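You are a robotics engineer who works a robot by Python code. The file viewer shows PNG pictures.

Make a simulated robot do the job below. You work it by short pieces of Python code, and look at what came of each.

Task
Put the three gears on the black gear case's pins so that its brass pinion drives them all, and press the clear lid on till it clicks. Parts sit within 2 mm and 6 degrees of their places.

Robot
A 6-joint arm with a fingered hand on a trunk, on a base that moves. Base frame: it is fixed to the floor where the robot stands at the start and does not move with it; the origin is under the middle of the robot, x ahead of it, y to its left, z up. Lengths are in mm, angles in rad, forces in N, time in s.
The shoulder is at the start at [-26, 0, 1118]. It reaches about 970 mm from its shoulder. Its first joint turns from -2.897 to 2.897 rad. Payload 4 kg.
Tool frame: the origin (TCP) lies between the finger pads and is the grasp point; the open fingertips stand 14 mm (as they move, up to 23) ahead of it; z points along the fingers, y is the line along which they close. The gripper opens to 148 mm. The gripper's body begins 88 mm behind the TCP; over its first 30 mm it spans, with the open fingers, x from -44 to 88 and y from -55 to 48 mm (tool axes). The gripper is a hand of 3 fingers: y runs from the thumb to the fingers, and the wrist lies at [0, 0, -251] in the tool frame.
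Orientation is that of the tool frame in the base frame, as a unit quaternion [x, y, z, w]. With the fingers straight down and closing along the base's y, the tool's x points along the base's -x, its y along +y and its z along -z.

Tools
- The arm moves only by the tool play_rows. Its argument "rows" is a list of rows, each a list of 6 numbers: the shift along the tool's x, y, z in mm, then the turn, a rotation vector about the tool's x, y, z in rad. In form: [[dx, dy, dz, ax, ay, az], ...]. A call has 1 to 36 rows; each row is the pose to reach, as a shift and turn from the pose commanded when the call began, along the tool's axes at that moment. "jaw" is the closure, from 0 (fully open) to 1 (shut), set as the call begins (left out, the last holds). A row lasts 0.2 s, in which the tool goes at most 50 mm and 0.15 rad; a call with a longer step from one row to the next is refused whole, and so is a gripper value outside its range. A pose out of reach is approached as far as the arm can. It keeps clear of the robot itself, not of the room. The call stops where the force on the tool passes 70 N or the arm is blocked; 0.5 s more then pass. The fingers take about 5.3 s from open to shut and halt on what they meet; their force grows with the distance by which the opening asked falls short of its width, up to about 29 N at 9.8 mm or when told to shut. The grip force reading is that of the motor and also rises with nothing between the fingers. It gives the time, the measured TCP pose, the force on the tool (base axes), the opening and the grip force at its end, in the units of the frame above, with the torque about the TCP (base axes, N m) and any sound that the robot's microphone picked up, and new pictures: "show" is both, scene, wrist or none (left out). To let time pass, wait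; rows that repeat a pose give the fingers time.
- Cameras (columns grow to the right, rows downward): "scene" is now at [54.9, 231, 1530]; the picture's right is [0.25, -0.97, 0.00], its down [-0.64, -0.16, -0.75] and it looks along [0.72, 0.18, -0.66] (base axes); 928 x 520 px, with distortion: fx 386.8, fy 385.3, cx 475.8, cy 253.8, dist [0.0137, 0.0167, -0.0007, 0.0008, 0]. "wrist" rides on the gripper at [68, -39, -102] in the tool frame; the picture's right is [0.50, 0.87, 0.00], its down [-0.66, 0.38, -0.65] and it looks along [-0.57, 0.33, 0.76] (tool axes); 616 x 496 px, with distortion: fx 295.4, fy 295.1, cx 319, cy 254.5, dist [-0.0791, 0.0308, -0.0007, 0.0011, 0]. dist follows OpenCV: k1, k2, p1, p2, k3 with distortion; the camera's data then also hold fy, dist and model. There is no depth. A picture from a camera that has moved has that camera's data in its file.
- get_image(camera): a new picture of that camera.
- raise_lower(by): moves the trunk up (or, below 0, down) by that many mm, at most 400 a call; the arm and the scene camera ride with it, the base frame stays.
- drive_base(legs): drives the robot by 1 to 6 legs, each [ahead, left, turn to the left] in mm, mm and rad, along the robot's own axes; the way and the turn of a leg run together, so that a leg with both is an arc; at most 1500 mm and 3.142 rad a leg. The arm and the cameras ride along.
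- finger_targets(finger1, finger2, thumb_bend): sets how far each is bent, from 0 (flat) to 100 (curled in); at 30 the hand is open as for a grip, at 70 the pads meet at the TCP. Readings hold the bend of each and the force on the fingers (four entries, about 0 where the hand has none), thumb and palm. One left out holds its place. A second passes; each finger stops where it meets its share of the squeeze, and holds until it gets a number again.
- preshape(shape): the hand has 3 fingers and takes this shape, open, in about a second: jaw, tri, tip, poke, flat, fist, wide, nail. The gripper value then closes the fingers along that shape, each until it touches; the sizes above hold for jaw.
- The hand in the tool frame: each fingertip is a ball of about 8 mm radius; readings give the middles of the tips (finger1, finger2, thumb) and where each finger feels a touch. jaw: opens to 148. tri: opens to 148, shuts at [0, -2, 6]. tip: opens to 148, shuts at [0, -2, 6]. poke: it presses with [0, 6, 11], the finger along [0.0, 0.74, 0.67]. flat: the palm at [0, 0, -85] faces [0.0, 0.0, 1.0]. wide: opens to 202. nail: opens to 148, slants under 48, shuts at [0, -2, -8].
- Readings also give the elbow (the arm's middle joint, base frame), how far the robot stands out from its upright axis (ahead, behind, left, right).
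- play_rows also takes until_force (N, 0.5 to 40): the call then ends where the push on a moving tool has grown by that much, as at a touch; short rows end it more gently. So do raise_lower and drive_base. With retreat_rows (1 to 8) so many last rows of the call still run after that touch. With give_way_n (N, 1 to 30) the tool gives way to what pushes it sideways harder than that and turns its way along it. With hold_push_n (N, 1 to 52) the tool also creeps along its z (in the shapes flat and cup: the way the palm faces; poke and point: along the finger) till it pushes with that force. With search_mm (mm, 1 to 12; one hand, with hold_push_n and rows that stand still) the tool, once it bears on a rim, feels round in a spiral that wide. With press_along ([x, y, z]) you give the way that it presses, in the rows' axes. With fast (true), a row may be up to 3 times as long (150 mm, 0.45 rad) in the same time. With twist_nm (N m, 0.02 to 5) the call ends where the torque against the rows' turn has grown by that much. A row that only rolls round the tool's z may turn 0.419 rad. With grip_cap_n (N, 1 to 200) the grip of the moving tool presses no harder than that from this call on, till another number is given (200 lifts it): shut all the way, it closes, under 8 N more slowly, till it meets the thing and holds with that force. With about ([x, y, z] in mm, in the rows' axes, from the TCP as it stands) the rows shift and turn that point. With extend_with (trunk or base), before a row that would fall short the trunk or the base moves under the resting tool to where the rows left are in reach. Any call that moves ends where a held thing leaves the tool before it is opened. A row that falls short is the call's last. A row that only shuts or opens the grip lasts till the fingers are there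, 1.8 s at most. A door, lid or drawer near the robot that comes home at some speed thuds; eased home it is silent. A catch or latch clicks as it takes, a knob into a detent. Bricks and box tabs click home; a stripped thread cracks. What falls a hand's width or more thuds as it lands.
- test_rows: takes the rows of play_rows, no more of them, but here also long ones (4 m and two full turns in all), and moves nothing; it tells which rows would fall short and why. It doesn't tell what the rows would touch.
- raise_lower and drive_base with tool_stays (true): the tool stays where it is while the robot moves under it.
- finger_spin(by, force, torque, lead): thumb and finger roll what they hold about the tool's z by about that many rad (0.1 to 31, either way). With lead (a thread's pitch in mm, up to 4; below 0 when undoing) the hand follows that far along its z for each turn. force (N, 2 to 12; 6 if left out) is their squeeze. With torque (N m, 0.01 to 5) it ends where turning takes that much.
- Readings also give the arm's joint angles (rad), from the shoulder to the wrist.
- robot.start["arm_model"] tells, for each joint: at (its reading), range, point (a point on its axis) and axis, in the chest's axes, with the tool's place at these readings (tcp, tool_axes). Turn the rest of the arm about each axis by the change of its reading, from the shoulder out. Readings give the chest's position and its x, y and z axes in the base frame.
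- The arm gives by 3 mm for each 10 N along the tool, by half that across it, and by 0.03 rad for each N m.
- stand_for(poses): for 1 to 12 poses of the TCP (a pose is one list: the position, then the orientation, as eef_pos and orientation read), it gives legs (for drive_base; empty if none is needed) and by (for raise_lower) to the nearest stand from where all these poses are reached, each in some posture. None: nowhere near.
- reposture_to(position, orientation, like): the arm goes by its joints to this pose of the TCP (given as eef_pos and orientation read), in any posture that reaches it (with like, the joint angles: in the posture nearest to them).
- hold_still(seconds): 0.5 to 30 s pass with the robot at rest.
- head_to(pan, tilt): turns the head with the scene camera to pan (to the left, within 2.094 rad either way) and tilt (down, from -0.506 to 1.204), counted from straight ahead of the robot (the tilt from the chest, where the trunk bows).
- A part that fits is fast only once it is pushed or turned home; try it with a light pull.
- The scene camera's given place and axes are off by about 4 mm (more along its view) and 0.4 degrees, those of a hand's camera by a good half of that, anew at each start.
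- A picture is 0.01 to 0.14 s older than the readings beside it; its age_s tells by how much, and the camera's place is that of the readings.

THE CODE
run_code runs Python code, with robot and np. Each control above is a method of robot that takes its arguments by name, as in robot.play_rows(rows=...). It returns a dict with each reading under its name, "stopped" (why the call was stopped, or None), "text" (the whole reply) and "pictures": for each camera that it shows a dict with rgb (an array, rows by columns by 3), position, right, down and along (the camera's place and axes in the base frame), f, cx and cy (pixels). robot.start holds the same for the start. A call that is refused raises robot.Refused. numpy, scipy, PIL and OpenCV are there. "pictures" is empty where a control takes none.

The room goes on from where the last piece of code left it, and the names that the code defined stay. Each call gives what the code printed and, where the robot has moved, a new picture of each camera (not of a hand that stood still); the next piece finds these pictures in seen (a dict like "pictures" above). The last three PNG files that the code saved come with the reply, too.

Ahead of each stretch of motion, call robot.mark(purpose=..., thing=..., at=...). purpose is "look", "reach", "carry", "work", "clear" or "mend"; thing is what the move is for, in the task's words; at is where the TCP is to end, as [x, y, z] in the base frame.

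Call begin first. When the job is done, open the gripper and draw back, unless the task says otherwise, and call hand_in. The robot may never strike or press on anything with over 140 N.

Request:
begin()

```text
The code runs in /workdir/runs/start0.
time: 0.0
eef_pos: [343.8, 28.5, 1211.9]
orientation: [-0.001, 1.0, -0.001, 0.0]
ft_force: [0.3, 0.0, 0.5]
moment: [-0.03, 0.01, -0.03]
finger_gap: 147.9
grasp_force: 0.2
shape: jaw
bend: [30.0, 30.0, 30.0]
finger forces: [0.0, 0.0, 0.0, 0.0, 0.0, 0.0]
fingertips: [[71.1, 41.6, 5.5], [-70.9, 40.9, 6.4], [0.7, -81.6, 5.4]]
joint angles: [-0.093, -0.173, 0.0, 1.805, -0.014, 1.37, -1.477]
elbow: [4.5, -1.8, 1491.3]
trunk travel left (down, up): [-269.0, 48.0]
robot x, y, heading: [4.6, 1.0, -0.005]
stands out: [427.0, 282.0, 347.0, 260.0]
chest position: [-55.3, 0.1, 1122.3]
chest axes: [[0.9903, 0.0, -0.1388], [0.0, 1.0, 0.0], [0.1388, 0.0, 0.9903]]
head pan, tilt: [0.25, 0.726]
at 0 s; pictures: scene, wrist
```

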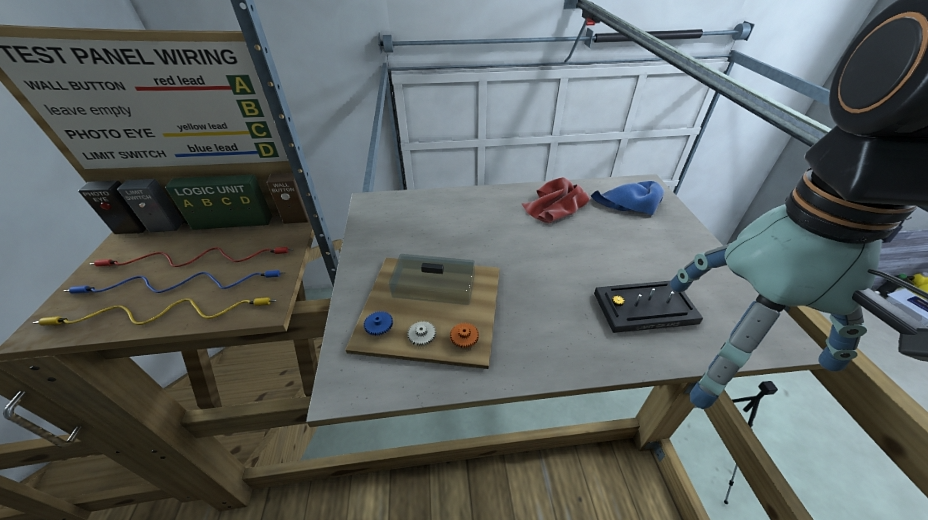

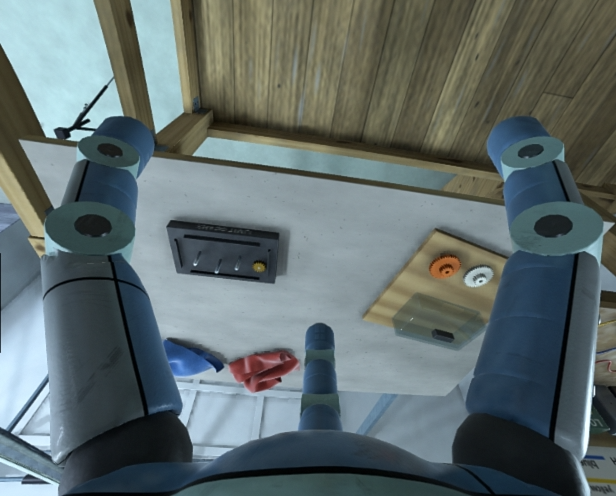

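```python
import cv2, json
from PIL import Image
st=robot.start
print(st.keys())
for k,v in st.items():
    if k not in('pictures',): print(k, v if k!='text' else '')
for c,p in st['pictures'].items():
    print(c,{k:v for k,v in p.items() if k!='rgb'})
def crop(p,x0,y0,x1,y1,s,name):
    im=Image.fromarray(p['rgb'][y0:y1,x0:x1]).resize(((x1-x0)*s,(y1-y0)*s),Image.BICUBIC); im.save(name)
S0=st['pictures']['scene']; W0=st['pictures']['wrist']
crop(S0,335,240,515,380,6,'a.png')
crop(S0,580,265,720,345,8,'b.png')
crop(W0,150,200,300,300,7,'c.png')
```

```text
dict_keys(['stopped', 'text', 'time', 'eef_pos', 'orientation', 'ft_force', 'moment', 'finger_gap', 'grasp_force', 'shape', 'bend', 'finger forces', 'fingertips', 'joint angles', 'elbow', 'trunk travel left (down, up)', 'robot x, y, heading', 'stands out', 'chest position', 'chest axes', 'head pan, tilt', 'pictures', 'arm_model'])
stopped None
text 
time 0.0
eef_pos [343.8, 28.5, 1211.9]
orientation [-0.001, 1.0, -0.001, 0.0]
ft_force [0.3, 0.0, 0.5]
moment [-0.03, 0.01, -0.03]
finger_gap 147.9
grasp_force 0.2
shape jaw
bend [30.0, 30.0, 30.0]
finger forces [0.0, 0.0, 0.0, 0.0, 0.0, 0.0]
fingertips [[71.1, 41.6, 5.5], [-70.9, 40.9, 6.4], [0.7, -81.6, 5.4]]
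joint angles [-0.093, -0.173, 0.0, 1.805, -0.014, 1.37, -1.477]
elbow [4.5, -1.8, 1491.3]
trunk travel left (down, up) [-269.0, 48.0]
robot x, y, heading [4.6, 1.0, -0.005]
stands out [427.0, 282.0, 347.0, 260.0]
chest position [-55.3, 0.1, 1122.3]
chest axes [[0.9903, 0.0, -0.1388], [0.0, 1.0, 0.0], [0.1388, 0.0, 0.9903]]
head pan, tilt [0.25, 0.726]
arm_model {'at': [-0.0932, -0.17191, 0.0, 1.80554, -0.01309, 1.36921, -1.47585], 'range': [[-2.86234, 2.86234], [-1.46608, 2.05949], [0.0, 0.0], [0.03491, 2.56563], [-2.86234, 2.86234], [-2.00713, 2.00713], [-3.00197, 3.00197]], 'point': [[30.0, 0.0, -167.5], [30.0, 0.0, 0.0], [10.9, -1.8, 110.7], [3.5, -2.5, 375.4], [115.8, 8.0, 406.4], [349.3, 29.8, 391.7], [359.0, 29.8, 322.3]], 'axis': [[0.0, 0.0, -1.0], [-0.093, 0.9957, 0.0], [0.0, 0.0, 0.0], [-0.093, 0.9957, 0.0], [0.9937, 0.0928, -0.0627], [-0.0938, 0.9955, -0.0131], [0.139, 0.0, -0.9903]], 'slides': [False, False, False, False, False, False, False], 'tcp': [384.1, 29.8, 143.4], 'tool_axes': [[-0.9903, 0.0001, -0.139], [0.0001, 1.0, 0.0], [0.139, 0.0, -0.9903]]}
scene {'position': array([  54.9,  231. , 1530. ]), 'right': array([ 0.2469, -0.969 ,  0.    ]), 'down': array([-0.644 , -0.1641, -0.7472]), 'along': array([ 0.7241,  0.1845, -0.6645]), 'f': 386.8, 'cx': 475.8, 'cy': 253.8, 'fy': 385.3, 'dist': array([ 0.0137,  0.0167, -0.0007,  0.0008,  0.    ]), 'model': 'radial', 'age_s': 0.032}
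wrist {'position': array([ 276.1,  -11.7, 1313.7]), 'right': array([-0.5006,  0.8657,  0.0015]), 'down': array([0.6548, 0.3776, 0.6548]), 'along': array([ 0.5662,  0.3288, -0.7558]), 'f': 295.4, 'cx': 319.0, 'cy': 254.5, 'fy': 295.1, 'dist': array([-0.0791,  0.0308, -0.0007,  0.0011,  0.    ]), 'model': 'radial', 'age_s': 0.025}
at 0 s; pictures: a.png, b.png, c.png
```

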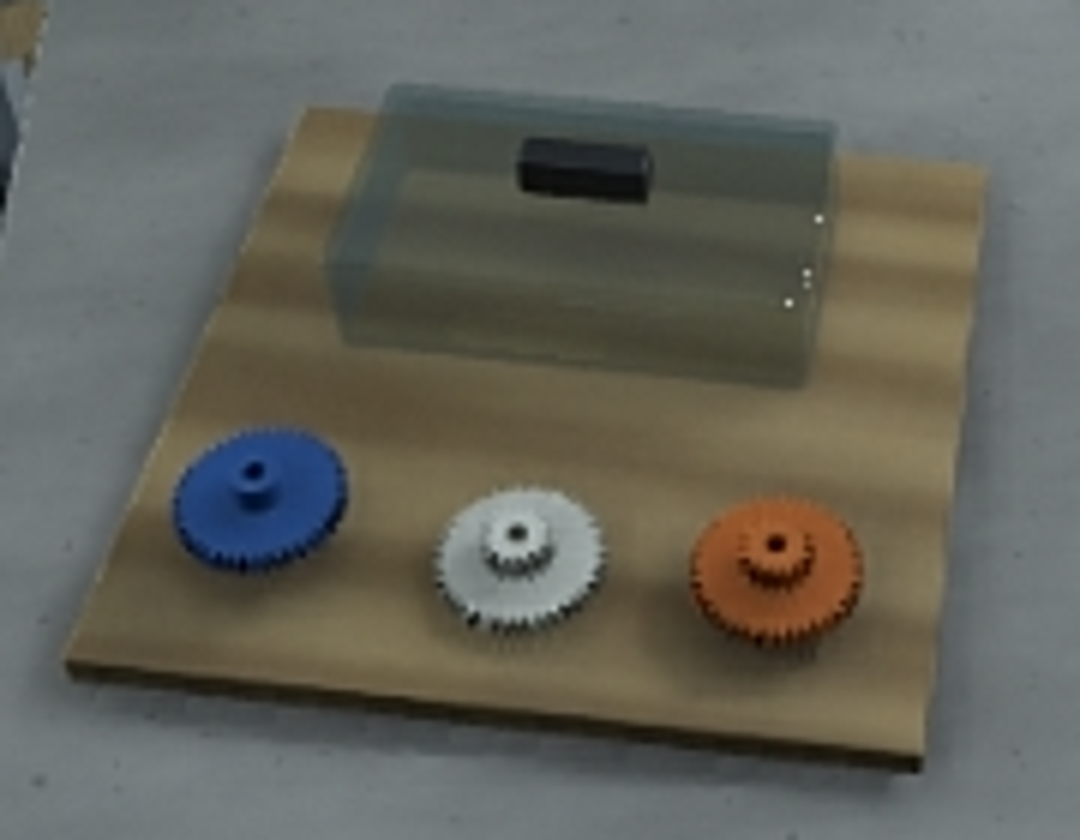

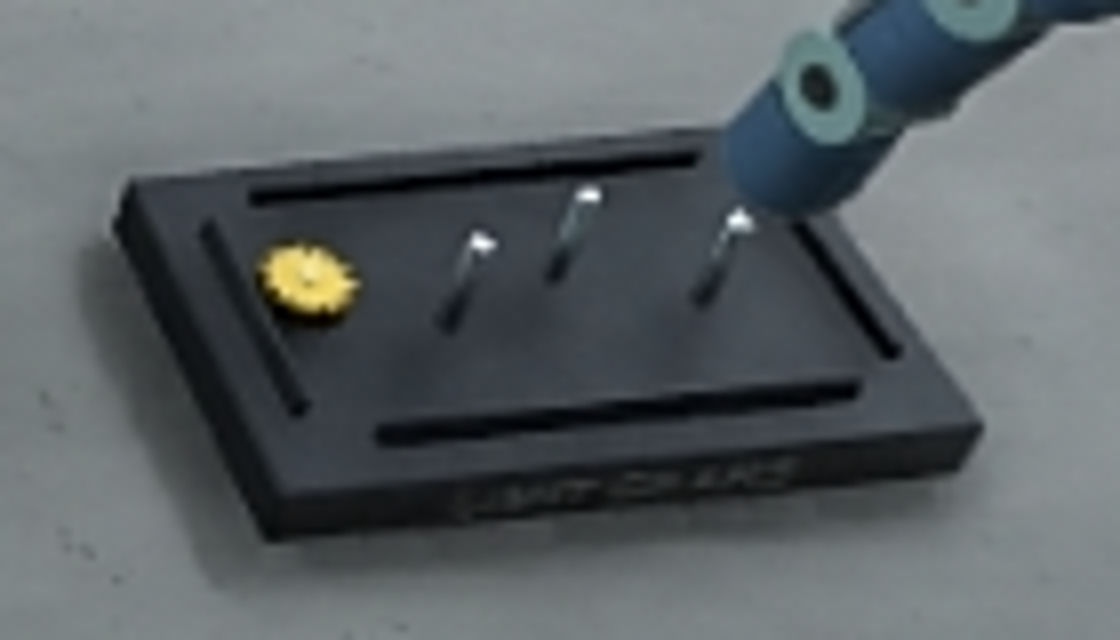

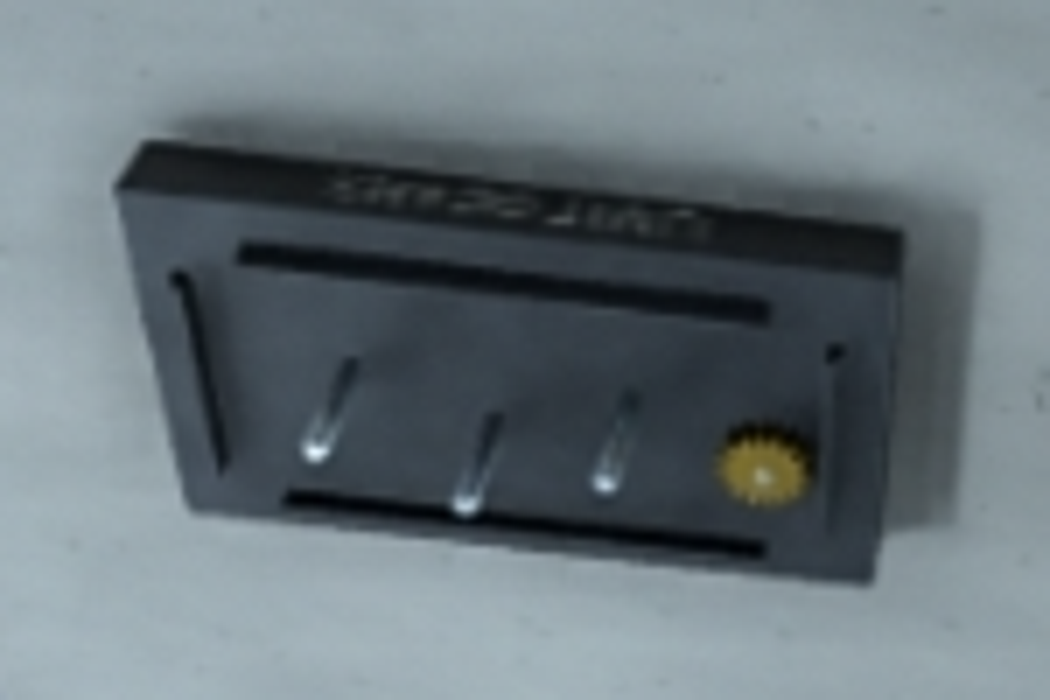

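```python
from scipy.spatial.transform import Rotation as Rot
from scipy.optimize import least_squares
np.set_printoptions(precision=2,suppress=True,linewidth=160)
def Kof(p): return np.array([[p['f'],0,p['cx']],[0,p['fy'],p['cy']],[0,0,1.]])
def Rof(p):
    M=np.array([p['right'],p['down'],p['along']]).T
    u,_,vt=np.linalg.svd(M); return u@vt
def ray(p,uv):
    n=cv2.undistortPointsIter(np.array([[uv]],float),Kof(p),np.array(p['dist'],float),None,None,(3,100,1e-9))[0,0]
    d=Rof(p)@np.array([n[0],n[1],1]); return np.array(p['position'],float),d/np.linalg.norm(d)
def proj(p,X):
    X=np.atleast_2d(np.array(X,float)); Xc=(X-p['position'])@Rof(p)
    return cv2.projectPoints(Xc,np.zeros(3),np.zeros(3),Kof(p),np.array(p['dist'],float))[0][:,0]
def onz(p,uv,z):
    o,d=ray(p,uv); return o+d*(z-o[2])/d[2]
def tri(obs):
    A=np.zeros((3,3));b=np.zeros(3);R=[ray(p,uv) for p,uv in obs]
    for o,d in R:
        M=np.eye(3)-np.outer(d,d);A+=M;b+=M@o
    X=np.linalg.solve(A,b)
    return X,[round(float(np.linalg.norm(np.cross(X-o,d))),2) for o,d in R]
def cp(x0,y0,s,u,v): return (x0+(u+.5)/s-.5,y0+(v+.5)/s-.5)
b=lambda u,v:cp(580,265,8,u,v); c=lambda u,v:cp(150,200,7,u,v); a=lambda u,v:cp(335,240,6,u,v)
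for n,s,w in [('pinion',(310,275),(764,475)),('p1top',(482,241),(604,485)),('p2top',(588,194),(466,505)),('p3top',(739,219),(316,450)),('p1b',(447,325),(632,398)),('p2b',(556,277),(494,417)),('p3b',(703,300),(352,362)),('cNL',(285,497),(897,275)),('cNR',(985,425),(115,187)),('cFL',(132,180),(873,583)),('cNLb',(270,540),(904,232)),('cNRb',(960,468),(146,143))]:
    print(n,*tri([(S0,b(*s)),(W0,c(*w))]))
crop(W0,355,220,515,360,7,'c.png')
```

```text
pinion [648.51  77.93 925.94] [0.33, 0.33]
p1top [653.84  40.27 944.16] [0.04, 0.04]
p2top [680.05  12.29 942.21] [0.25, 0.25]
p3top [686.24 -26.41 936.8 ] [0.36, 0.36]
p1b [652.78  40.53 912.51] [0.15, 0.15]
p2b [679.75  11.16 910.17] [0.09, 0.09]
p3b [685.74 -27.41 904.8 ] [0.44, 0.44]
cNL [579.82  82.85 916.42] [1.21, 1.21]
cNR [669.33 -96.89 893.95] [0.42, 0.42]
cFL [679.31 121.77 918.38] [0.55, 0.55]
cNLb [579.26  82.61 899.84] [1.29, 1.29]
cNRb [665.4  -95.48 879.46] [1.09, 1.09]
at 0 s; pictures: c.png
```

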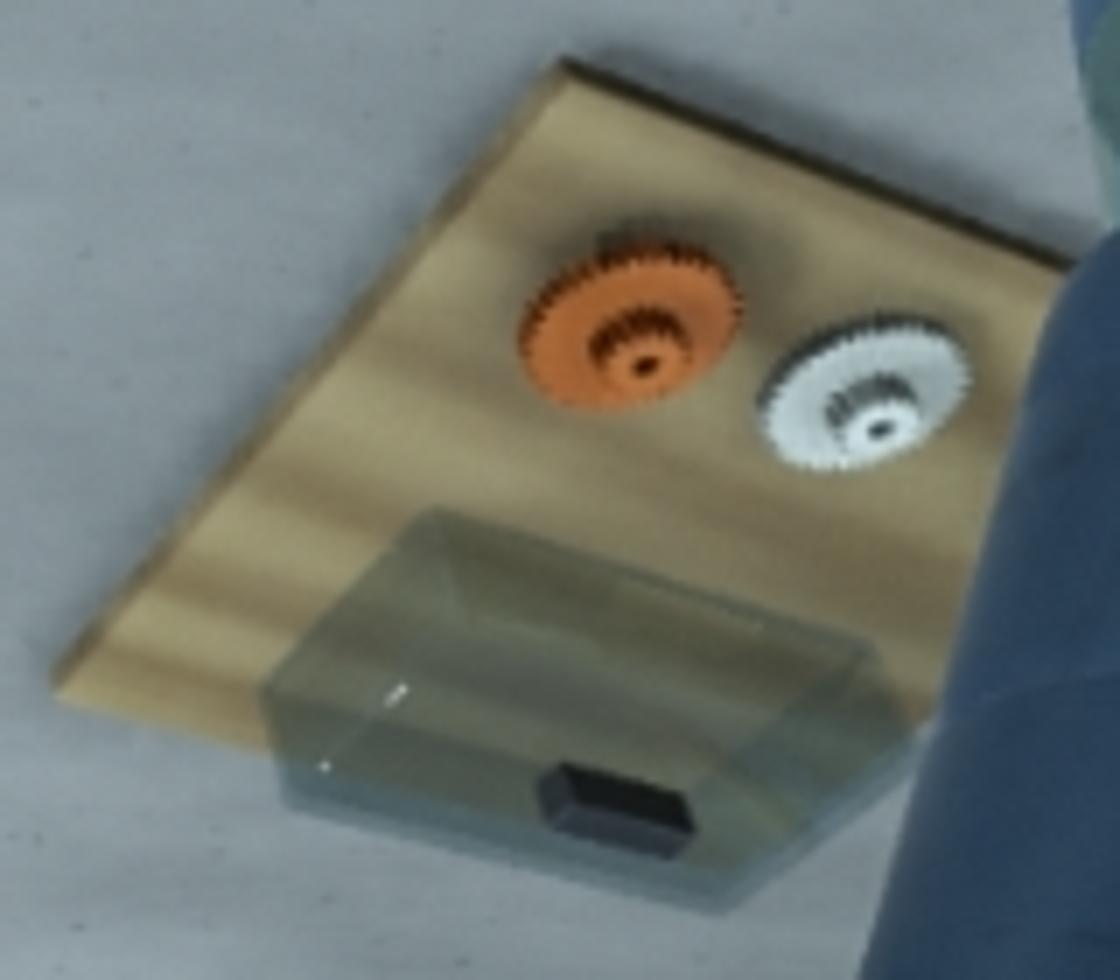

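```python
c=lambda u,v:cp(355,220,7,u,v)
for n,s,w in [('orange',(776,543),(645,365)),('white',(517,532),(880,429)),('boardNR',(922,757),(566,72)),('boardNRb',(921,772),(563,57)),('boardFR',(990,168),(53,692)),('lidNRb',(803,388),(432,507)),('lidFRt',(837,122),(287,808)),('lidFLt',(394,83),(722,914)),('lidNLb',(345,345),(868,638))]:
    print(n,*tri([(S0,a(*s)),(W0,c(*w))]))
for n,s,w in [('tableNL',(306,421),None),('tableFL',(352,193),None),('tableFR',(658,175),None),('tableN',(820,367),None)]:
    print(n,onz(S0,s,900))
print(robot.start['text'])
```

```text
orange [473.63 360.33 949.93] [1.49, 1.49]
white [463.2  441.59 942.32] [1.54, 1.54]
boardNR [430.77 303.63 917.68] [2.43, 2.43]
boardNRb [429.4  303.55 912.51] [2.0, 2.0]
boardFR [687.71 336.3  917.92] [0.94, 0.94]
lidNRb [558.32 375.   924.  ] [1.05, 1.05]
lidFRt [647.38 385.82 967.42] [0.24, 0.24]
lidFLt [625.37 546.62 969.06] [0.82, 0.82]
lidNLb [535.54 533.36 926.47] [1.42, 1.42]
tableNL [270.91 573.6  900.  ]
tableFL [914.89 830.06 900.  ]
tableFR [1247.38  -58.75  900.  ]
tableN [ 594.65 -273.4   900.  ]
time: 0.0
eef_pos: [343.8, 28.5, 1211.9]
orientation: [-0.001, 1.0, -0.001, 0.0]
ft_force: [0.3, 0.0, 0.5]
moment: [-0.03, 0.01, -0.03]
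finger_gap: 147.9
grasp_force: 0.2
shape: jaw
bend: [30.0, 30.0, 30.0]
finger forces: [0.0, 0.0, 0.0, 0.0, 0.0, 0.0]
fingertips: [[71.1, 41.6, 5.5], [-70.9, 40.9, 6.4], [0.7, -81.6, 5.4]]
joint angles: [-0.093, -0.173, 0.0, 1.805, -0.014, 1.37, -1.477]
elbow: [4.5, -1.8, 1491.3]
trunk travel left (down, up): [-269.0, 48.0]
robot x, y, heading: [4.6, 1.0, -0.005]
stands out: [427.0, 282.0, 347.0, 260.0]
chest position: [-55.3, 0.1, 1122.3]
chest axes: [[0.9903, 0.0, -0.1388], [0.0, 1.0, 0.0], [0.1388, 0.0, 0.9903]]
head pan, tilt: [0.25, 0.726]
at 0 s; pictures: none, as the robot has not moved
```

```python
def Rdown(yaw): return Rot.from_euler('z',yaw)*Rot.from_quat([0,1,0,0])
def pose(p,yaw): return list(map(float,p))+list(map(float,Rdown(yaw).as_quat()))
P=[pose([473,360,945],0),pose([463,441,940],0),pose([452,522,940],0),pose([592,462,980],0.14),pose([592,462,1060],0.14),pose([653,40,935],0),pose([686,-26,935],0),pose([686,-26,1040],0),pose([665,20,1060],0.4)]
r=robot.stand_for(poses=P); print(r)
for uv in [(245,490),(440,468),(640,440),(245,468),(640,420)]:
    print(uv,onz(S0,uv,0),onz(S0,uv,80))
ims=[robot.get_image(camera='scene') for i in range(6)]
print(ims[0].keys(), ims[-1].get('time'))
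def avg(ims,cam):
    p=dict(ims[0]['pictures'][cam]); p['rgb']=np.clip(np.mean([i['pictures'][cam]['rgb'].astype(float) for i in ims],0)+.5,0,255).astype(np.uint8); return p
S0a=avg(ims,'scene')
q=dict(S0a); q['rgb']=(255*(S0a['rgb']/255.)**0.6).astype(np.uint8)
crop(q,355,300,490,360,10,'a.png')
```

```text
{'stopped': None, 'text': 'legs: [[225.0, 75.0, 0.0]]\nby: 0.0', 'legs': [[225.0, 75.0, 0.0]], 'by': 0.0, 'pictures': {}}
(245, 490) [ 315.83 1129.14   -0.  ] [ 302.18 1082.18   80.  ]
(440, 468) [544.46 490.98   0.  ] [518.86 477.38  80.  ]
(640, 440) [ 831.43 -220.48    0.  ] [ 790.83 -196.87   80.  ]
(245, 468) [ 375.86 1178.06    0.  ] [ 359.08 1128.54   80.  ]
(640, 420) [ 912.75 -225.72    0.  ] [ 867.89 -201.84   80.  ]
dict_keys(['stopped', 'text', 'taken', 'pictures']) None
at 0 s; pictures: scene, wrist, a.png
```

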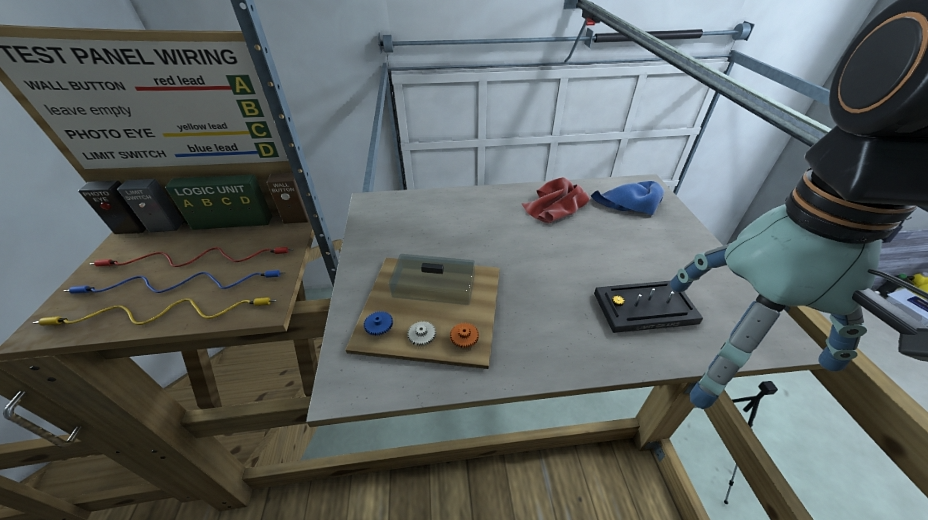

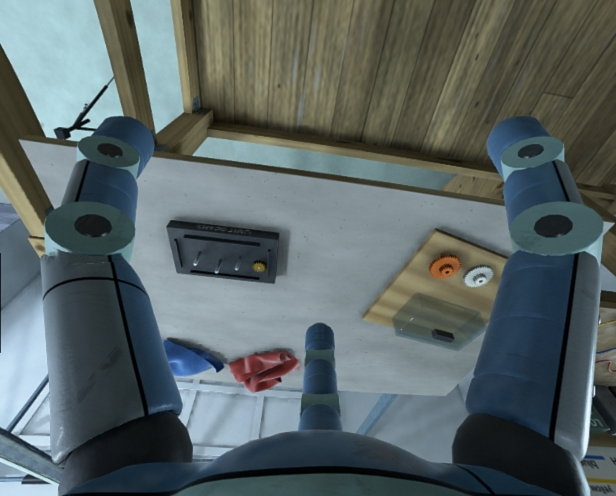

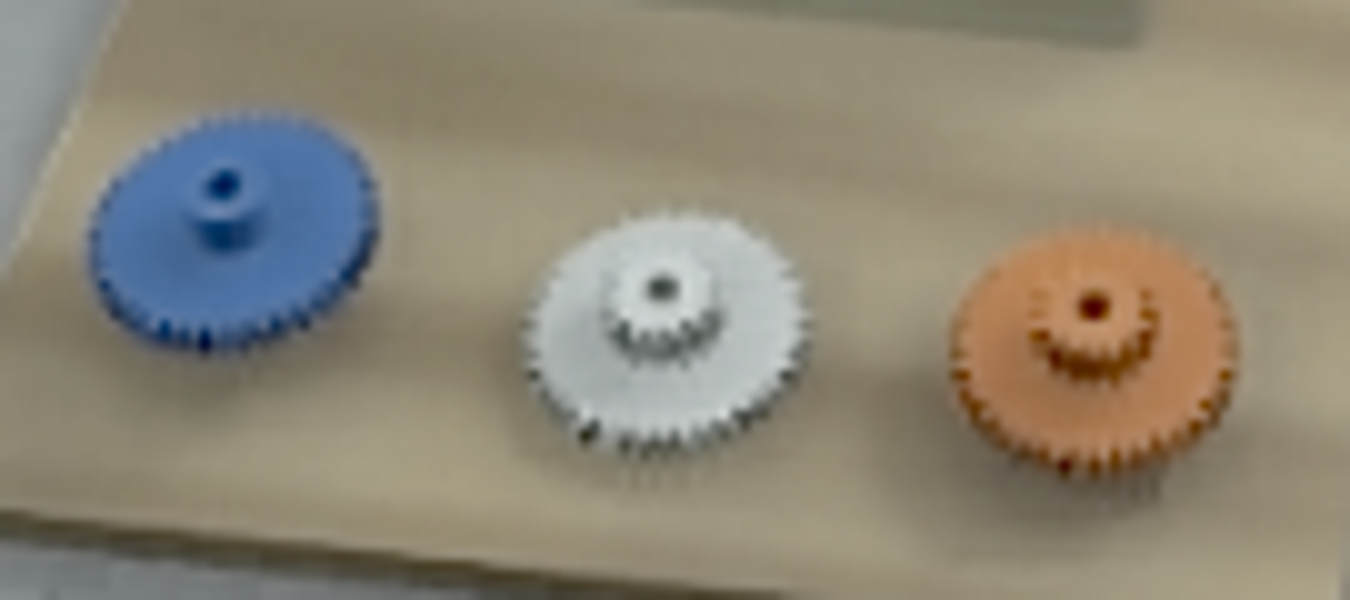

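```python
AM=st['arm_model']
def fk_chest(q):
    T=np.eye(4)
    for i in range(7):
        ax=np.array(AM['axis'][i],float)
        if not ax.any(): continue
        ax/=np.linalg.norm(ax); Rm=Rot.from_rotvec(ax*(q[i]-AM['at'][i])).as_matrix(); p=np.array(AM['point'][i])
        Ti=np.eye(4);Ti[:3,:3]=Rm;Ti[:3,3]=p-Rm@p; T=T@Ti
    T0=np.eye(4);T0[:3,:3]=np.array(AM['tool_axes']).T;T0[:3,3]=AM['tcp']
    return T@T0
def chestT(r):
    T=np.eye(4);T[:3,:3]=np.array(r['chest axes']).T;T[:3,3]=r['chest position'];return T
print(chestT(st)@fk_chest(st['joint angles']))
idx=[0,1,3,4,5,6]
def ik(C,p,yaw,q0):
    Rt=Rdown(yaw).as_matrix()
    def f(x):
        q=np.zeros(7);q[idx]=x;T=C@fk_chest(q)
        return np.r_[T[:3,3]-p,300*Rot.from_matrix(T[:3,:3]@Rt.T).as_rotvec()]
    lo=np.array(AM['range'])[idx,0];hi=np.array(AM['range'])[idx,1]
    s=least_squares(f,np.array(q0)[idx],bounds=(lo,hi)); return s.x,np.linalg.norm(s.fun)
for leg in [(0,0,0),(100,80,0),(140,100,0),(120,120,0.36),(225,75,0)]:
    B=np.eye(4);B[:3,:3]=Rot.from_euler('z',leg[2]).as_matrix();B[:2,3]=leg[:2]
    print(leg)
    for p,y in [([473,360,945],0),([452,522,940],0),([592,462,1060],0.14),([686,-26,935],0),([686,-26,1040],0),([665,20,1060],0.4)]:
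        x,e=ik(B@chestT(st),np.array(p),y,st['joint angles']); print('  ',p,x,round(e,1))
```

```text
[[  -1.     -0.      0.    344.86]
 [  -0.      1.     -0.     29.58]
 [  -0.     -0.     -1.   1211.59]
 [   0.      0.      0.      1.  ]]
(0, 0, 0)
   [473, 360, 945] [-0.64  0.71  1.3  -0.1   1.02 -0.88] 0.0
   [452, 522, 940] [-0.85  1.09  0.59 -0.11  1.37 -0.71] 0.0
   [592, 462, 1060] [-0.67  1.11  0.21 -0.09  1.6  -1.06] 54.8
   [686, -26, 935] [ 0.04  1.09  0.52  0.01  1.39 -1.61] 0.0
   [686, -26, 1040] [ 0.04  1.09  0.21  0.01  1.69 -1.61] 6.8
   [665, 20, 1060] [-0.03  0.93  0.48 -0.    1.59 -1.94] 0.0
(100, 80, 0)
   [473, 360, 945] [-0.63  0.42  1.86 -0.12  0.76 -0.86] 0.0
   [452, 522, 940] [-0.88  0.66  1.47 -0.13  0.93 -0.61] 0.0
   [592, 462, 1060] [-0.67  0.7   0.98 -0.09  1.35 -1.03] 0.0
   [686, -26, 935] [ 0.18  0.72  1.27  0.03  1.02 -1.76] 0.0
   [686, -26, 1040] [ 0.18  0.61  1.16  0.03  1.24 -1.76] 0.0
   [665, 20, 1060] [ 0.11  0.51  1.27  0.02  1.22 -2.08] 0.0
(140, 100, 0)
   [473, 360, 945] [-0.65  0.33  2.01 -0.13  0.69 -0.83] 0.0
   [452, 522, 940] [-0.92  0.57  1.65 -0.15  0.85 -0.56] 0.0
   [592, 462, 1060] [-0.68  0.55  1.25 -0.09  1.23 -1.  ] 0.0
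   [686, -26, 935] [ 0.22  0.63  1.45  0.04  0.93 -1.81] 0.0
   [686, -26, 1040] [ 0.23  0.5   1.35  0.03  1.15 -1.81] 0.0
   [665, 20, 1060] [ 0.15  0.41  1.45  0.02  1.14 -2.13] 0.0
(120, 120, 0.36)
   [473, 360, 945] [-0.23  0.33  1.98 -0.05  0.7  -0.94] 0.0
   [452, 522, 940] [-0.51  0.54  1.63 -0.09  0.85 -0.65] 0.0
   [592, 462, 1060] [-0.27  0.56  1.2  -0.04  1.25 -1.07] 0.0
   [686, -26, 935] [ 0.6   0.7   1.35  0.09  0.98 -1.86] 0.0
   [686, -26, 1040] [ 0.62  0.58  1.24  0.09  1.2  -1.85] 0.0
   [665, 20, 1060] [ 0.55  0.48  1.36  0.08  1.18 -2.18] 0.0
(225, 75, 0)
   [473, 360, 945] [-0.83  0.26  2.18 -0.18  0.62 -0.6 ] 0.0
   [452, 522, 940] [-1.08  0.53  1.76 -0.17  0.8  -0.38] 0.0
   [592, 462, 1060] [-0.82  0.43  1.48 -0.11  1.14 -0.85] 0.0
   [686, -26, 935] [ 0.21  0.43  1.82  0.04  0.75 -1.81] 0.0
   [686, -26, 1040] [ 0.22  0.28  1.73  0.04  1.   -1.81] 0.0
   [665, 20, 1060] [ 0.13  0.19  1.8   0.02  1.01 -2.11] 0.0
at 0 s; pictures: none, as the robot has not moved
```

```python
def show(r):
    print({k:r.get(k) for k in ['stopped','time','eef_pos','orientation','ft_force','moment','finger_gap','grasp_force','bend','finger forces','fingertips']})
robot.mark(purpose='reach',thing='white gear',at=[484,128,1212])
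r=robot.drive_base(legs=[[140,100,0]]); print(r['text']); last=r
S1=robot.get_image(camera='scene')['pictures']['scene']; W1=robot.get_image(camera='wrist')['pictures']['wrist']
for p in (S1,W1): print({k:v for k,v in p.items() if k in('position','right','down','along')})
```

```text
time: 1.9
eef_pos: [487.5, 129.8, 1210.6]
orientation: [-0.001, 1.0, -0.001, 0.0]
ft_force: [1.1, -0.6, 0.2]
moment: [-0.01, 0.03, -0.02]
finger_gap: 147.9
grasp_force: 0.1
shape: jaw
bend: [30.0, 30.0, 30.0]
finger forces: [0.1, 0.0, 0.0, 0.0, 0.0, 0.0]
fingertips: [[71.1, 41.6, 5.5], [-70.9, 40.9, 6.4], [0.7, -81.6, 5.4]]
joint angles: [-0.093, -0.173, 0.0, 1.805, -0.014, 1.37, -1.477]
elbow: [144.5, 97.3, 1492.9]
trunk travel left (down, up): [-269.0, 48.0]
robot x, y, heading: [142.0, 99.7, -0.002]
stands out: [428.0, 282.0, 347.0, 260.0]
chest position: [86.5, 99.9, 1122.0]
chest axes: [[0.9903, -0.0001, -0.1392], [0.0001, 1.0, -0.0003], [0.1392, 0.0003, 0.9903]]
head pan, tilt: [0.25, 0.728]
{'position': array([ 197.3,  331.3, 1529.9]), 'right': array([ 0.25, -0.97,  0.  ]), 'down': array([-0.64, -0.16, -0.75]), 'along': array([ 0.72,  0.18, -0.67])}
{'position': array([ 417.9,   89.8, 1312.2]), 'right': array([-0.5 ,  0.87,  0.  ]), 'down': array([0.66, 0.38, 0.65]), 'along': array([ 0.57,  0.33, -0.76])}
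at 2 s; pictures: scene, wrist
```

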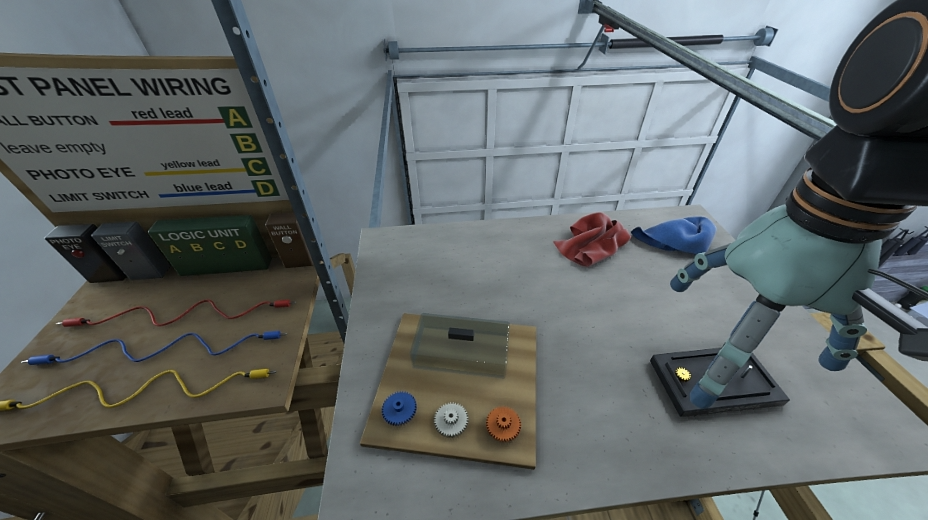

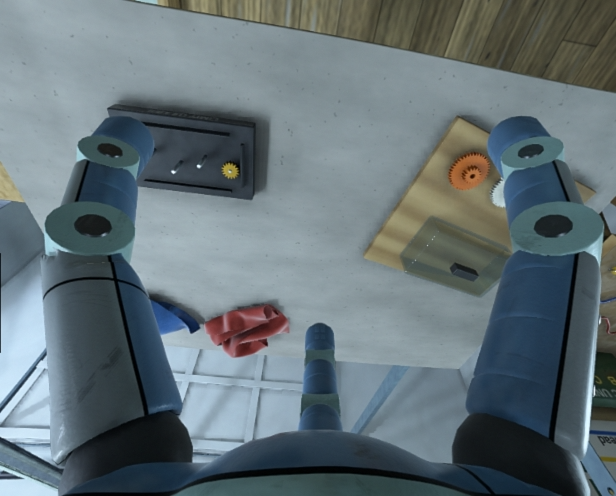

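```python
def gcrop(p,x0,y0,x1,y1,s,name,g=0.7):
    q={'rgb':(255*(p['rgb']/255.)**g).astype(np.uint8)}; crop(q,x0,y0,x1,y1,s,name)
gcrop(S1,375,380,535,455,8,'a.png'); gcrop(W1,425,110,525,220,9,'b.png'); gcrop(W1,140,100,270,210,8,'c.png')
```

```text
at 2 s; pictures: a.png, b.png, c.png
```

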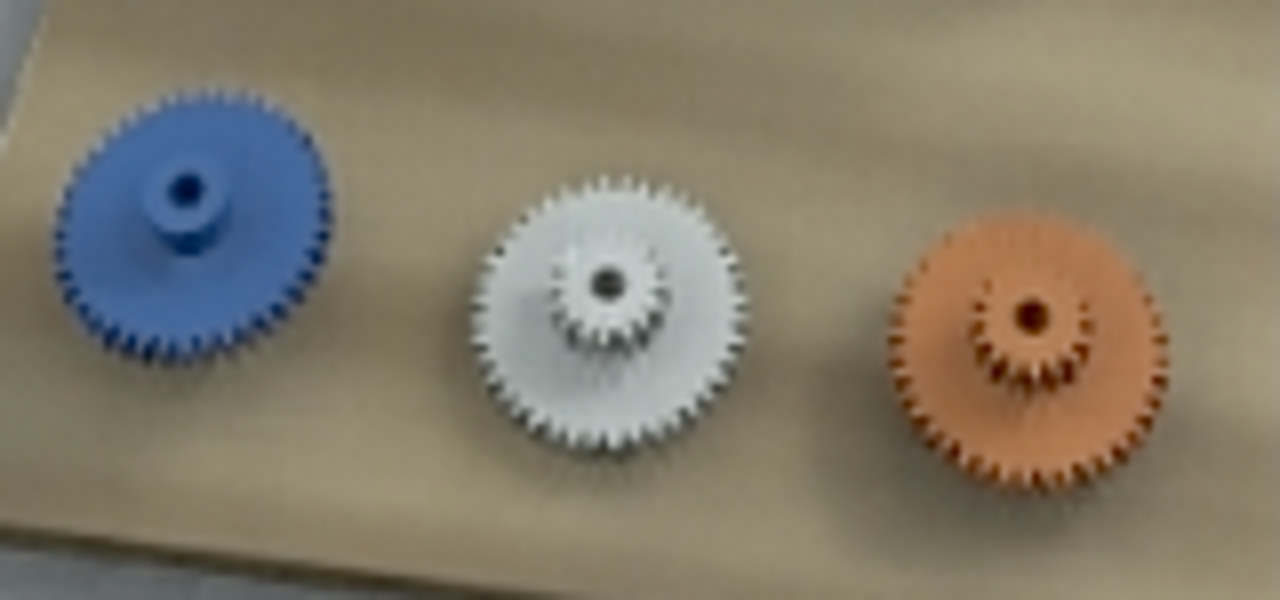

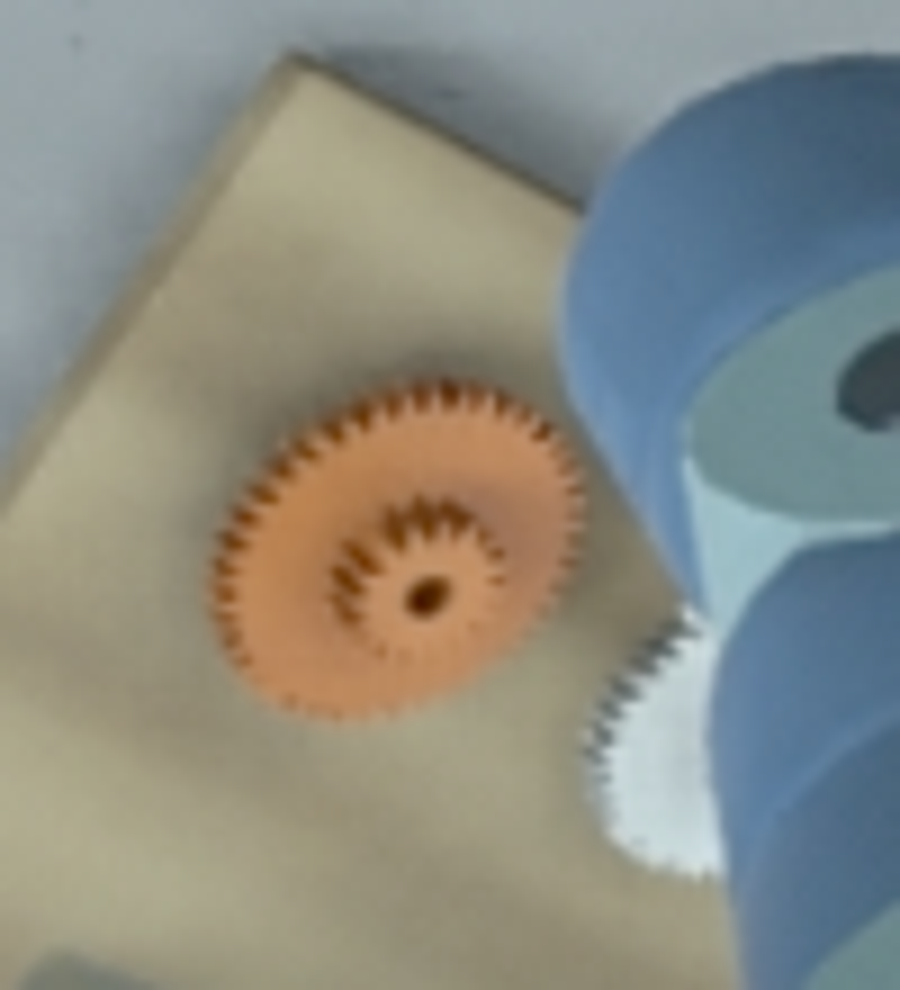

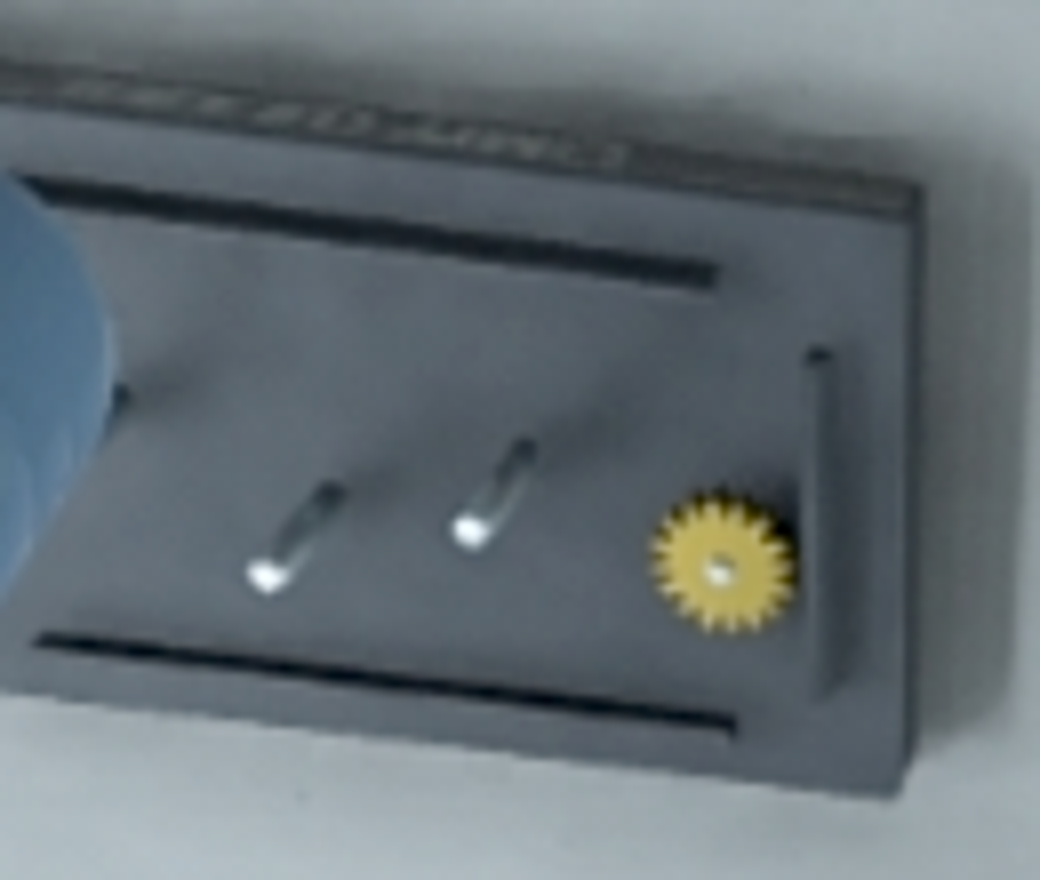

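```python
np.set_printoptions(precision=3,suppress=True,linewidth=160)
a0=lambda u,v:cp(355,300,10,u,v); a1=lambda u,v:cp(375,380,8,u,v); w0=lambda u,v:cp(355,220,7,u,v); w1=lambda u,v:cp(425,110,9,u,v)
w0c=lambda u,v:cp(150,200,7,u,v); w1c=lambda u,v:cp(140,100,8,u,v)
OBS={'orange':[(S0,a0(1093,305)),(S1,a1(1032,315)),(W0,w0(645,365)),(W1,w1(427,596))],
'white':[(S0,a0(662,287)),(S1,a1(608,283)),(W0,w0(880,429))],
'blue':[(S0,a0(223,183)),(S1,a1(186,189))],
'pinion':[(S0,b(310,275)),(W0,w0c(764,475)),(W1,w1c(719,571))],
'p1':[(S0,b(482,241)),(W0,w0c(604,485)),(W1,w1c(469,531))],
'p2':[(S0,b(588,194)),(W0,w0c(466,505)),(W1,w1c(265,575))],
'boardNR':[(S0,a(922,757)),(W0,w0(566,72)),(W1,w1(297,62))],
'cFL':[(S0,b(132,180)),(W0,w0c(873,583)),(W1,w1c(897,798))],
'cNL':[(S0,b(285,497)),(W0,w0c(897,275)),(W1,w1c(908,222))],
}
for k,o in OBS.items():
    print(k,*tri(o))
    ow=[x for x in o if x[0]['f']<300]; os_=[x for x in o if x[0]['f']>300]
    if len(ow)>1: print('    wrist only',*tri(ow))
    if len(os_)>1: print('    scene only',*tri(os_))
```

```text
orange [469.425 356.962 952.937] [4.24, 0.99, 1.27, 5.4]
    wrist only [463.428 343.045 965.801] [0.06, 0.06]
    scene only [463.942 357.131 966.097] [0.26, 0.26]
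white [461.502 439.59  944.114] [2.41, 1.38, 1.1]
    scene only [453.549 436.028 959.   ] [0.23, 0.23]
blue [442.821 514.221 977.936] [0.32, 0.32]
    scene only [442.821 514.221 977.936] [0.32, 0.32]
pinion [632.434  75.7   939.622] [6.34, 2.2, 6.23]
    wrist only [619.184  71.484 955.451] [0.63, 0.63]
p1 [633.104  39.495 961.686] [7.04, 2.75, 6.38]
    wrist only [620.305  36.464 976.081] [1.0, 1.0]
p2 [656.11   12.747 962.083] [7.43, 2.57, 6.52]
    wrist only [642.697  10.573 976.191] [0.71, 0.71]
boardNR [425.366 298.847 923.553] [6.03, 1.55, 5.58]
    wrist only [421.386 287.893 935.599] [0.14, 0.14]
cFL [666.519 118.951 927.896] [5.47, 1.85, 5.84]
    wrist only [651.335 113.305 944.499] [0.7, 0.7]
cNL [565.476  80.818 931.153] [6.4, 2.37, 5.6]
    wrist only [557.063  76.714 943.512] [0.88, 0.88]
at 2 s; pictures: none, as the robot has not moved
```

```python
print(tri([(S1,a1(1032,315)),(W1,w1(427,596))]))
print(tri([(S1,(535.5,466)),(W1,w1(297,62))]))
print(tri([(S1,(683,373.5)),(W1,w1c(719,571))]))
print(tri([(S1,(654,354.5)),(W1,w1c(897,798))]))
print(tri([(S1,(684,411)),(W1,w1c(908,222))]))
print(tri([(S1,(537,326)),(W1,(363,258))]))
for z in (935,945,955): print(onz(S1,a1(608,283),z),onz(S1,a1(186,189),z))
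g=robot.get_image(camera='wrist'); print(g['text'],g['taken']); print({k:v for k,v in g['pictures']['wrist'].items() if k!='rgb'})
gcrop(S1,640,335,800,425,7,'a.png')
```

```text
(array([468.124, 356.272, 950.858]), [3.17, 3.17])
(array([424.883, 298.403, 921.269]), [4.25, 4.25])
(array([641.507,  71.081, 919.767]), [2.54, 2.54])
(array([669.572, 116.28 , 919.498]), [2.57, 2.57])
(array([568.761,  78.495, 919.951]), [3.72, 3.72])
(array([680.395, 331.263, 921.675]), [1.68, 1.68])
[464.471 440.241 935.   ] [462.117 528.168 935.   ]
[459.98  438.409 945.   ] [457.666 524.859 945.   ]
[455.489 436.578 955.   ] [453.214 521.55  955.   ]
taken 
{'position': array([ 417.9,   89.8, 1312.2]), 'right': array([-0.5  ,  0.866,  0.001]), 'down': array([0.656, 0.377, 0.654]), 'along': array([ 0.566,  0.327, -0.756]), 'f': 295.4, 'cx': 319.0, 'cy': 254.5, 'fy': 295.1, 'dist': array([-0.079,  0.031, -0.001,  0.001,  0.   ]), 'model': 'radial', 'age_s': 0.016}
at 2 s; pictures: a.png
```

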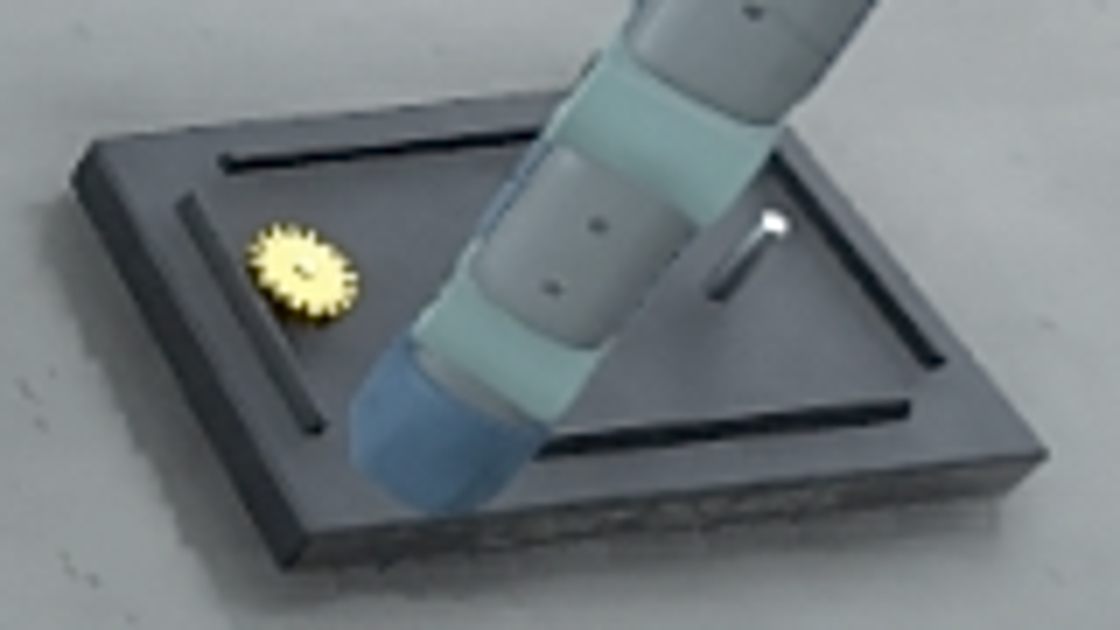

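```python
def cur(r=None):
    r=r or last
    return np.array(r['eef_pos'],float),Rot.from_quat(r['orientation'])
def path_rows(pts,yaw,vmax=42,p0=None,R0=None,smooth=0,Rt=None,nmin=2,turn=(0,1)):
    pc,Rc=cur(); p0=pc if p0 is None else np.array(p0,float); R0=Rc if R0 is None else R0
    P=[p0]+[np.array(p,float) for p in pts]
    if smooth and len(P)>2:
        Q=[P[0]]
        for i in range(1,len(P)-1):
            d0=P[i-1]-P[i];d1=P[i+1]-P[i]
            l0=min(smooth,np.linalg.norm(d0)*(0.5 if i>1 else 0.6));l1=min(smooth,np.linalg.norm(d1)*(0.5 if i<len(P)-2 else 0.6))
            A=P[i]+d0/np.linalg.norm(d0)*l0;B=P[i]+d1/np.linalg.norm(d1)*l1
            for t in np.linspace(0,1,12): Q.append((1-t)**2*A+2*t*(1-t)*P[i]+t*t*B)
        Q.append(P[-1]);P=Q
    P=np.array(P); s=np.r_[0,np.cumsum(np.linalg.norm(np.diff(P,axis=0),axis=1)+1e-9)]
    Rt=Rdown(yaw) if Rt is None else Rt
    rv=(R0.inv()*Rt).as_rotvec()
    for n in range(nmin,37):
        t=np.arange(1,n+1)/n; u=0.35*t+0.65*(0.5-0.5*np.cos(np.pi*t))
        X=np.array([np.interp(u*s[-1],s,P[:,k]) for k in range(3)]).T
        w=np.clip((u-turn[0])/(turn[1]-turn[0]),0,1)
        rows=np.c_[R0.inv().apply(X-p0),np.outer(w,rv)]
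        d=np.diff(np.r_[np.zeros((1,6)),rows],axis=0)
        if np.linalg.norm(d[:,:3],axis=1).max()<=vmax and np.linalg.norm(d[:,3:],axis=1).max()<=0.13: break
    return rows.tolist()
LOG=[]
def play(rows,**kw):
    global last
    r=robot.play_rows(rows=rows,**kw); last=r; LOG.append(r); show(r)
    extra=[l for l in r['text'].split('\n') if l.split(':')[0] not in st.keys()]
    if extra: print(extra)
    return r
VIEWS={}
def snap(name):
    W=robot.get_image(camera='wrist')['pictures']['wrist']; S=robot.get_image(camera='scene')['pictures']['scene']
    W['r']=last; S['r']=last; VIEWS['W'+name]=W; VIEWS['S'+name]=S
    print('cam',W['position'],W['right'],W['down'],W['along']); return W,S
VIEWS['W1']=W1;VIEWS['S1']=S1
robot.mark(purpose='reach',thing='white gear',at=[460,438,1050])
r=play(path_rows([[460,438,1050]],-0.3,p0=[485.6,129.8,1210.6]),jaw=0.6)
W2,S2=snap('2')
```

```text
{'stopped': None, 'time': 4.6, 'eef_pos': [461.5, 437.7, 1050.2], 'orientation': [0.15, 0.989, 0.0, 0.002], 'ft_force': [0.3, 1.3, -0.2], 'moment': [-0.01, 0.0, 0.0], 'finger_gap': 59.3, 'grasp_force': 0.0, 'bend': [54.0, 54.0, 54.0], 'finger forces': [0.0, 0.0, 0.1, 0.0, 0.1, 0.1], 'fingertips': [[33.5, 19.3, 6.5], [-33.6, 18.8, 6.2], [-0.2, -38.1, 5.3]]}
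["joints allow a turn about the tool's z of: [3.316, -2.618]"]
cam [ 383.   419.7 1152.4] [-0.219  0.976 -0.003] [0.735 0.167 0.657] [ 0.641  0.142 -0.754]
at 5 s; pictures: scene, wrist
```

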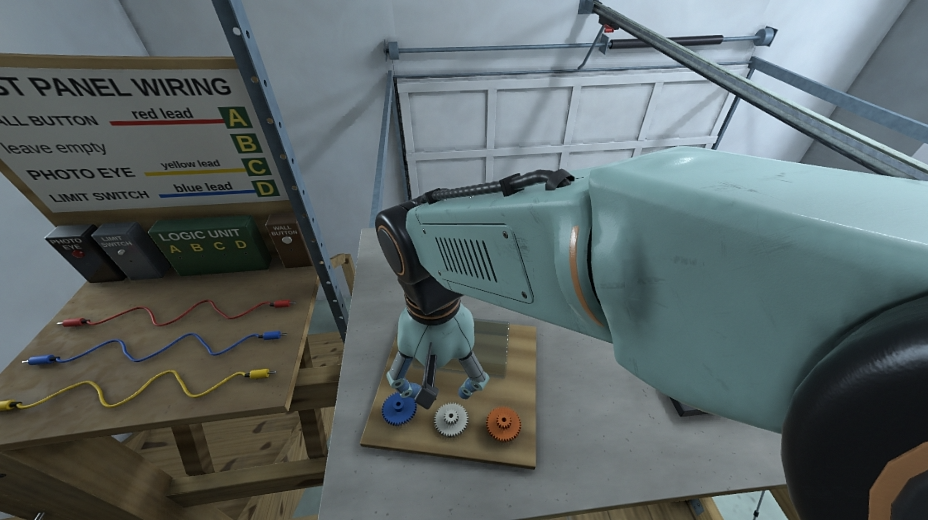

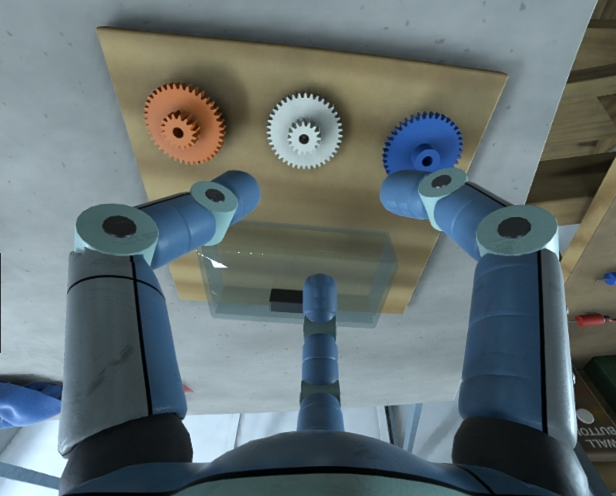

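```python
gcrop(W2,135,72,240,177,9,'a.png'); gcrop(W2,252,80,357,185,9,'b.png',1); gcrop(W2,372,95,477,200,9,'c.png')
print(last['text'])
```

```text
time: 4.6
eef_pos: [461.5, 437.7, 1050.2]
orientation: [0.15, 0.989, 0.0, 0.002]
ft_force: [0.3, 1.3, -0.2]
moment: [-0.01, 0.0, 0.0]
finger_gap: 59.3
grasp_force: 0.0
shape: jaw
bend: [54.0, 54.0, 54.0]
finger forces: [0.0, 0.0, 0.1, 0.0, 0.1, 0.1]
fingertips: [[33.5, 19.3, 6.5], [-33.6, 18.8, 6.2], [-0.2, -38.1, 5.3]]
joint angles: [-0.82, 0.272, 0.0, 1.765, -0.124, 1.012, -0.387]
elbow: [256.8, 201.9, 1452.4]
joints allow a turn about the tool's z of: [3.316, -2.618]
trunk travel left (down, up): [-269.0, 48.0]
robot x, y, heading: [142.4, 100.0, -0.002]
stands out: [393.0, 282.0, 399.0, 260.0]
chest position: [86.3, 99.9, 1121.9]
chest axes: [[0.9903, -0.0001, -0.1387], [0.0, 1.0, -0.0001], [0.1387, 0.0001, 0.9903]]
head pan, tilt: [0.25, 0.726]
at 5 s; pictures: a.png, b.png, c.png
```

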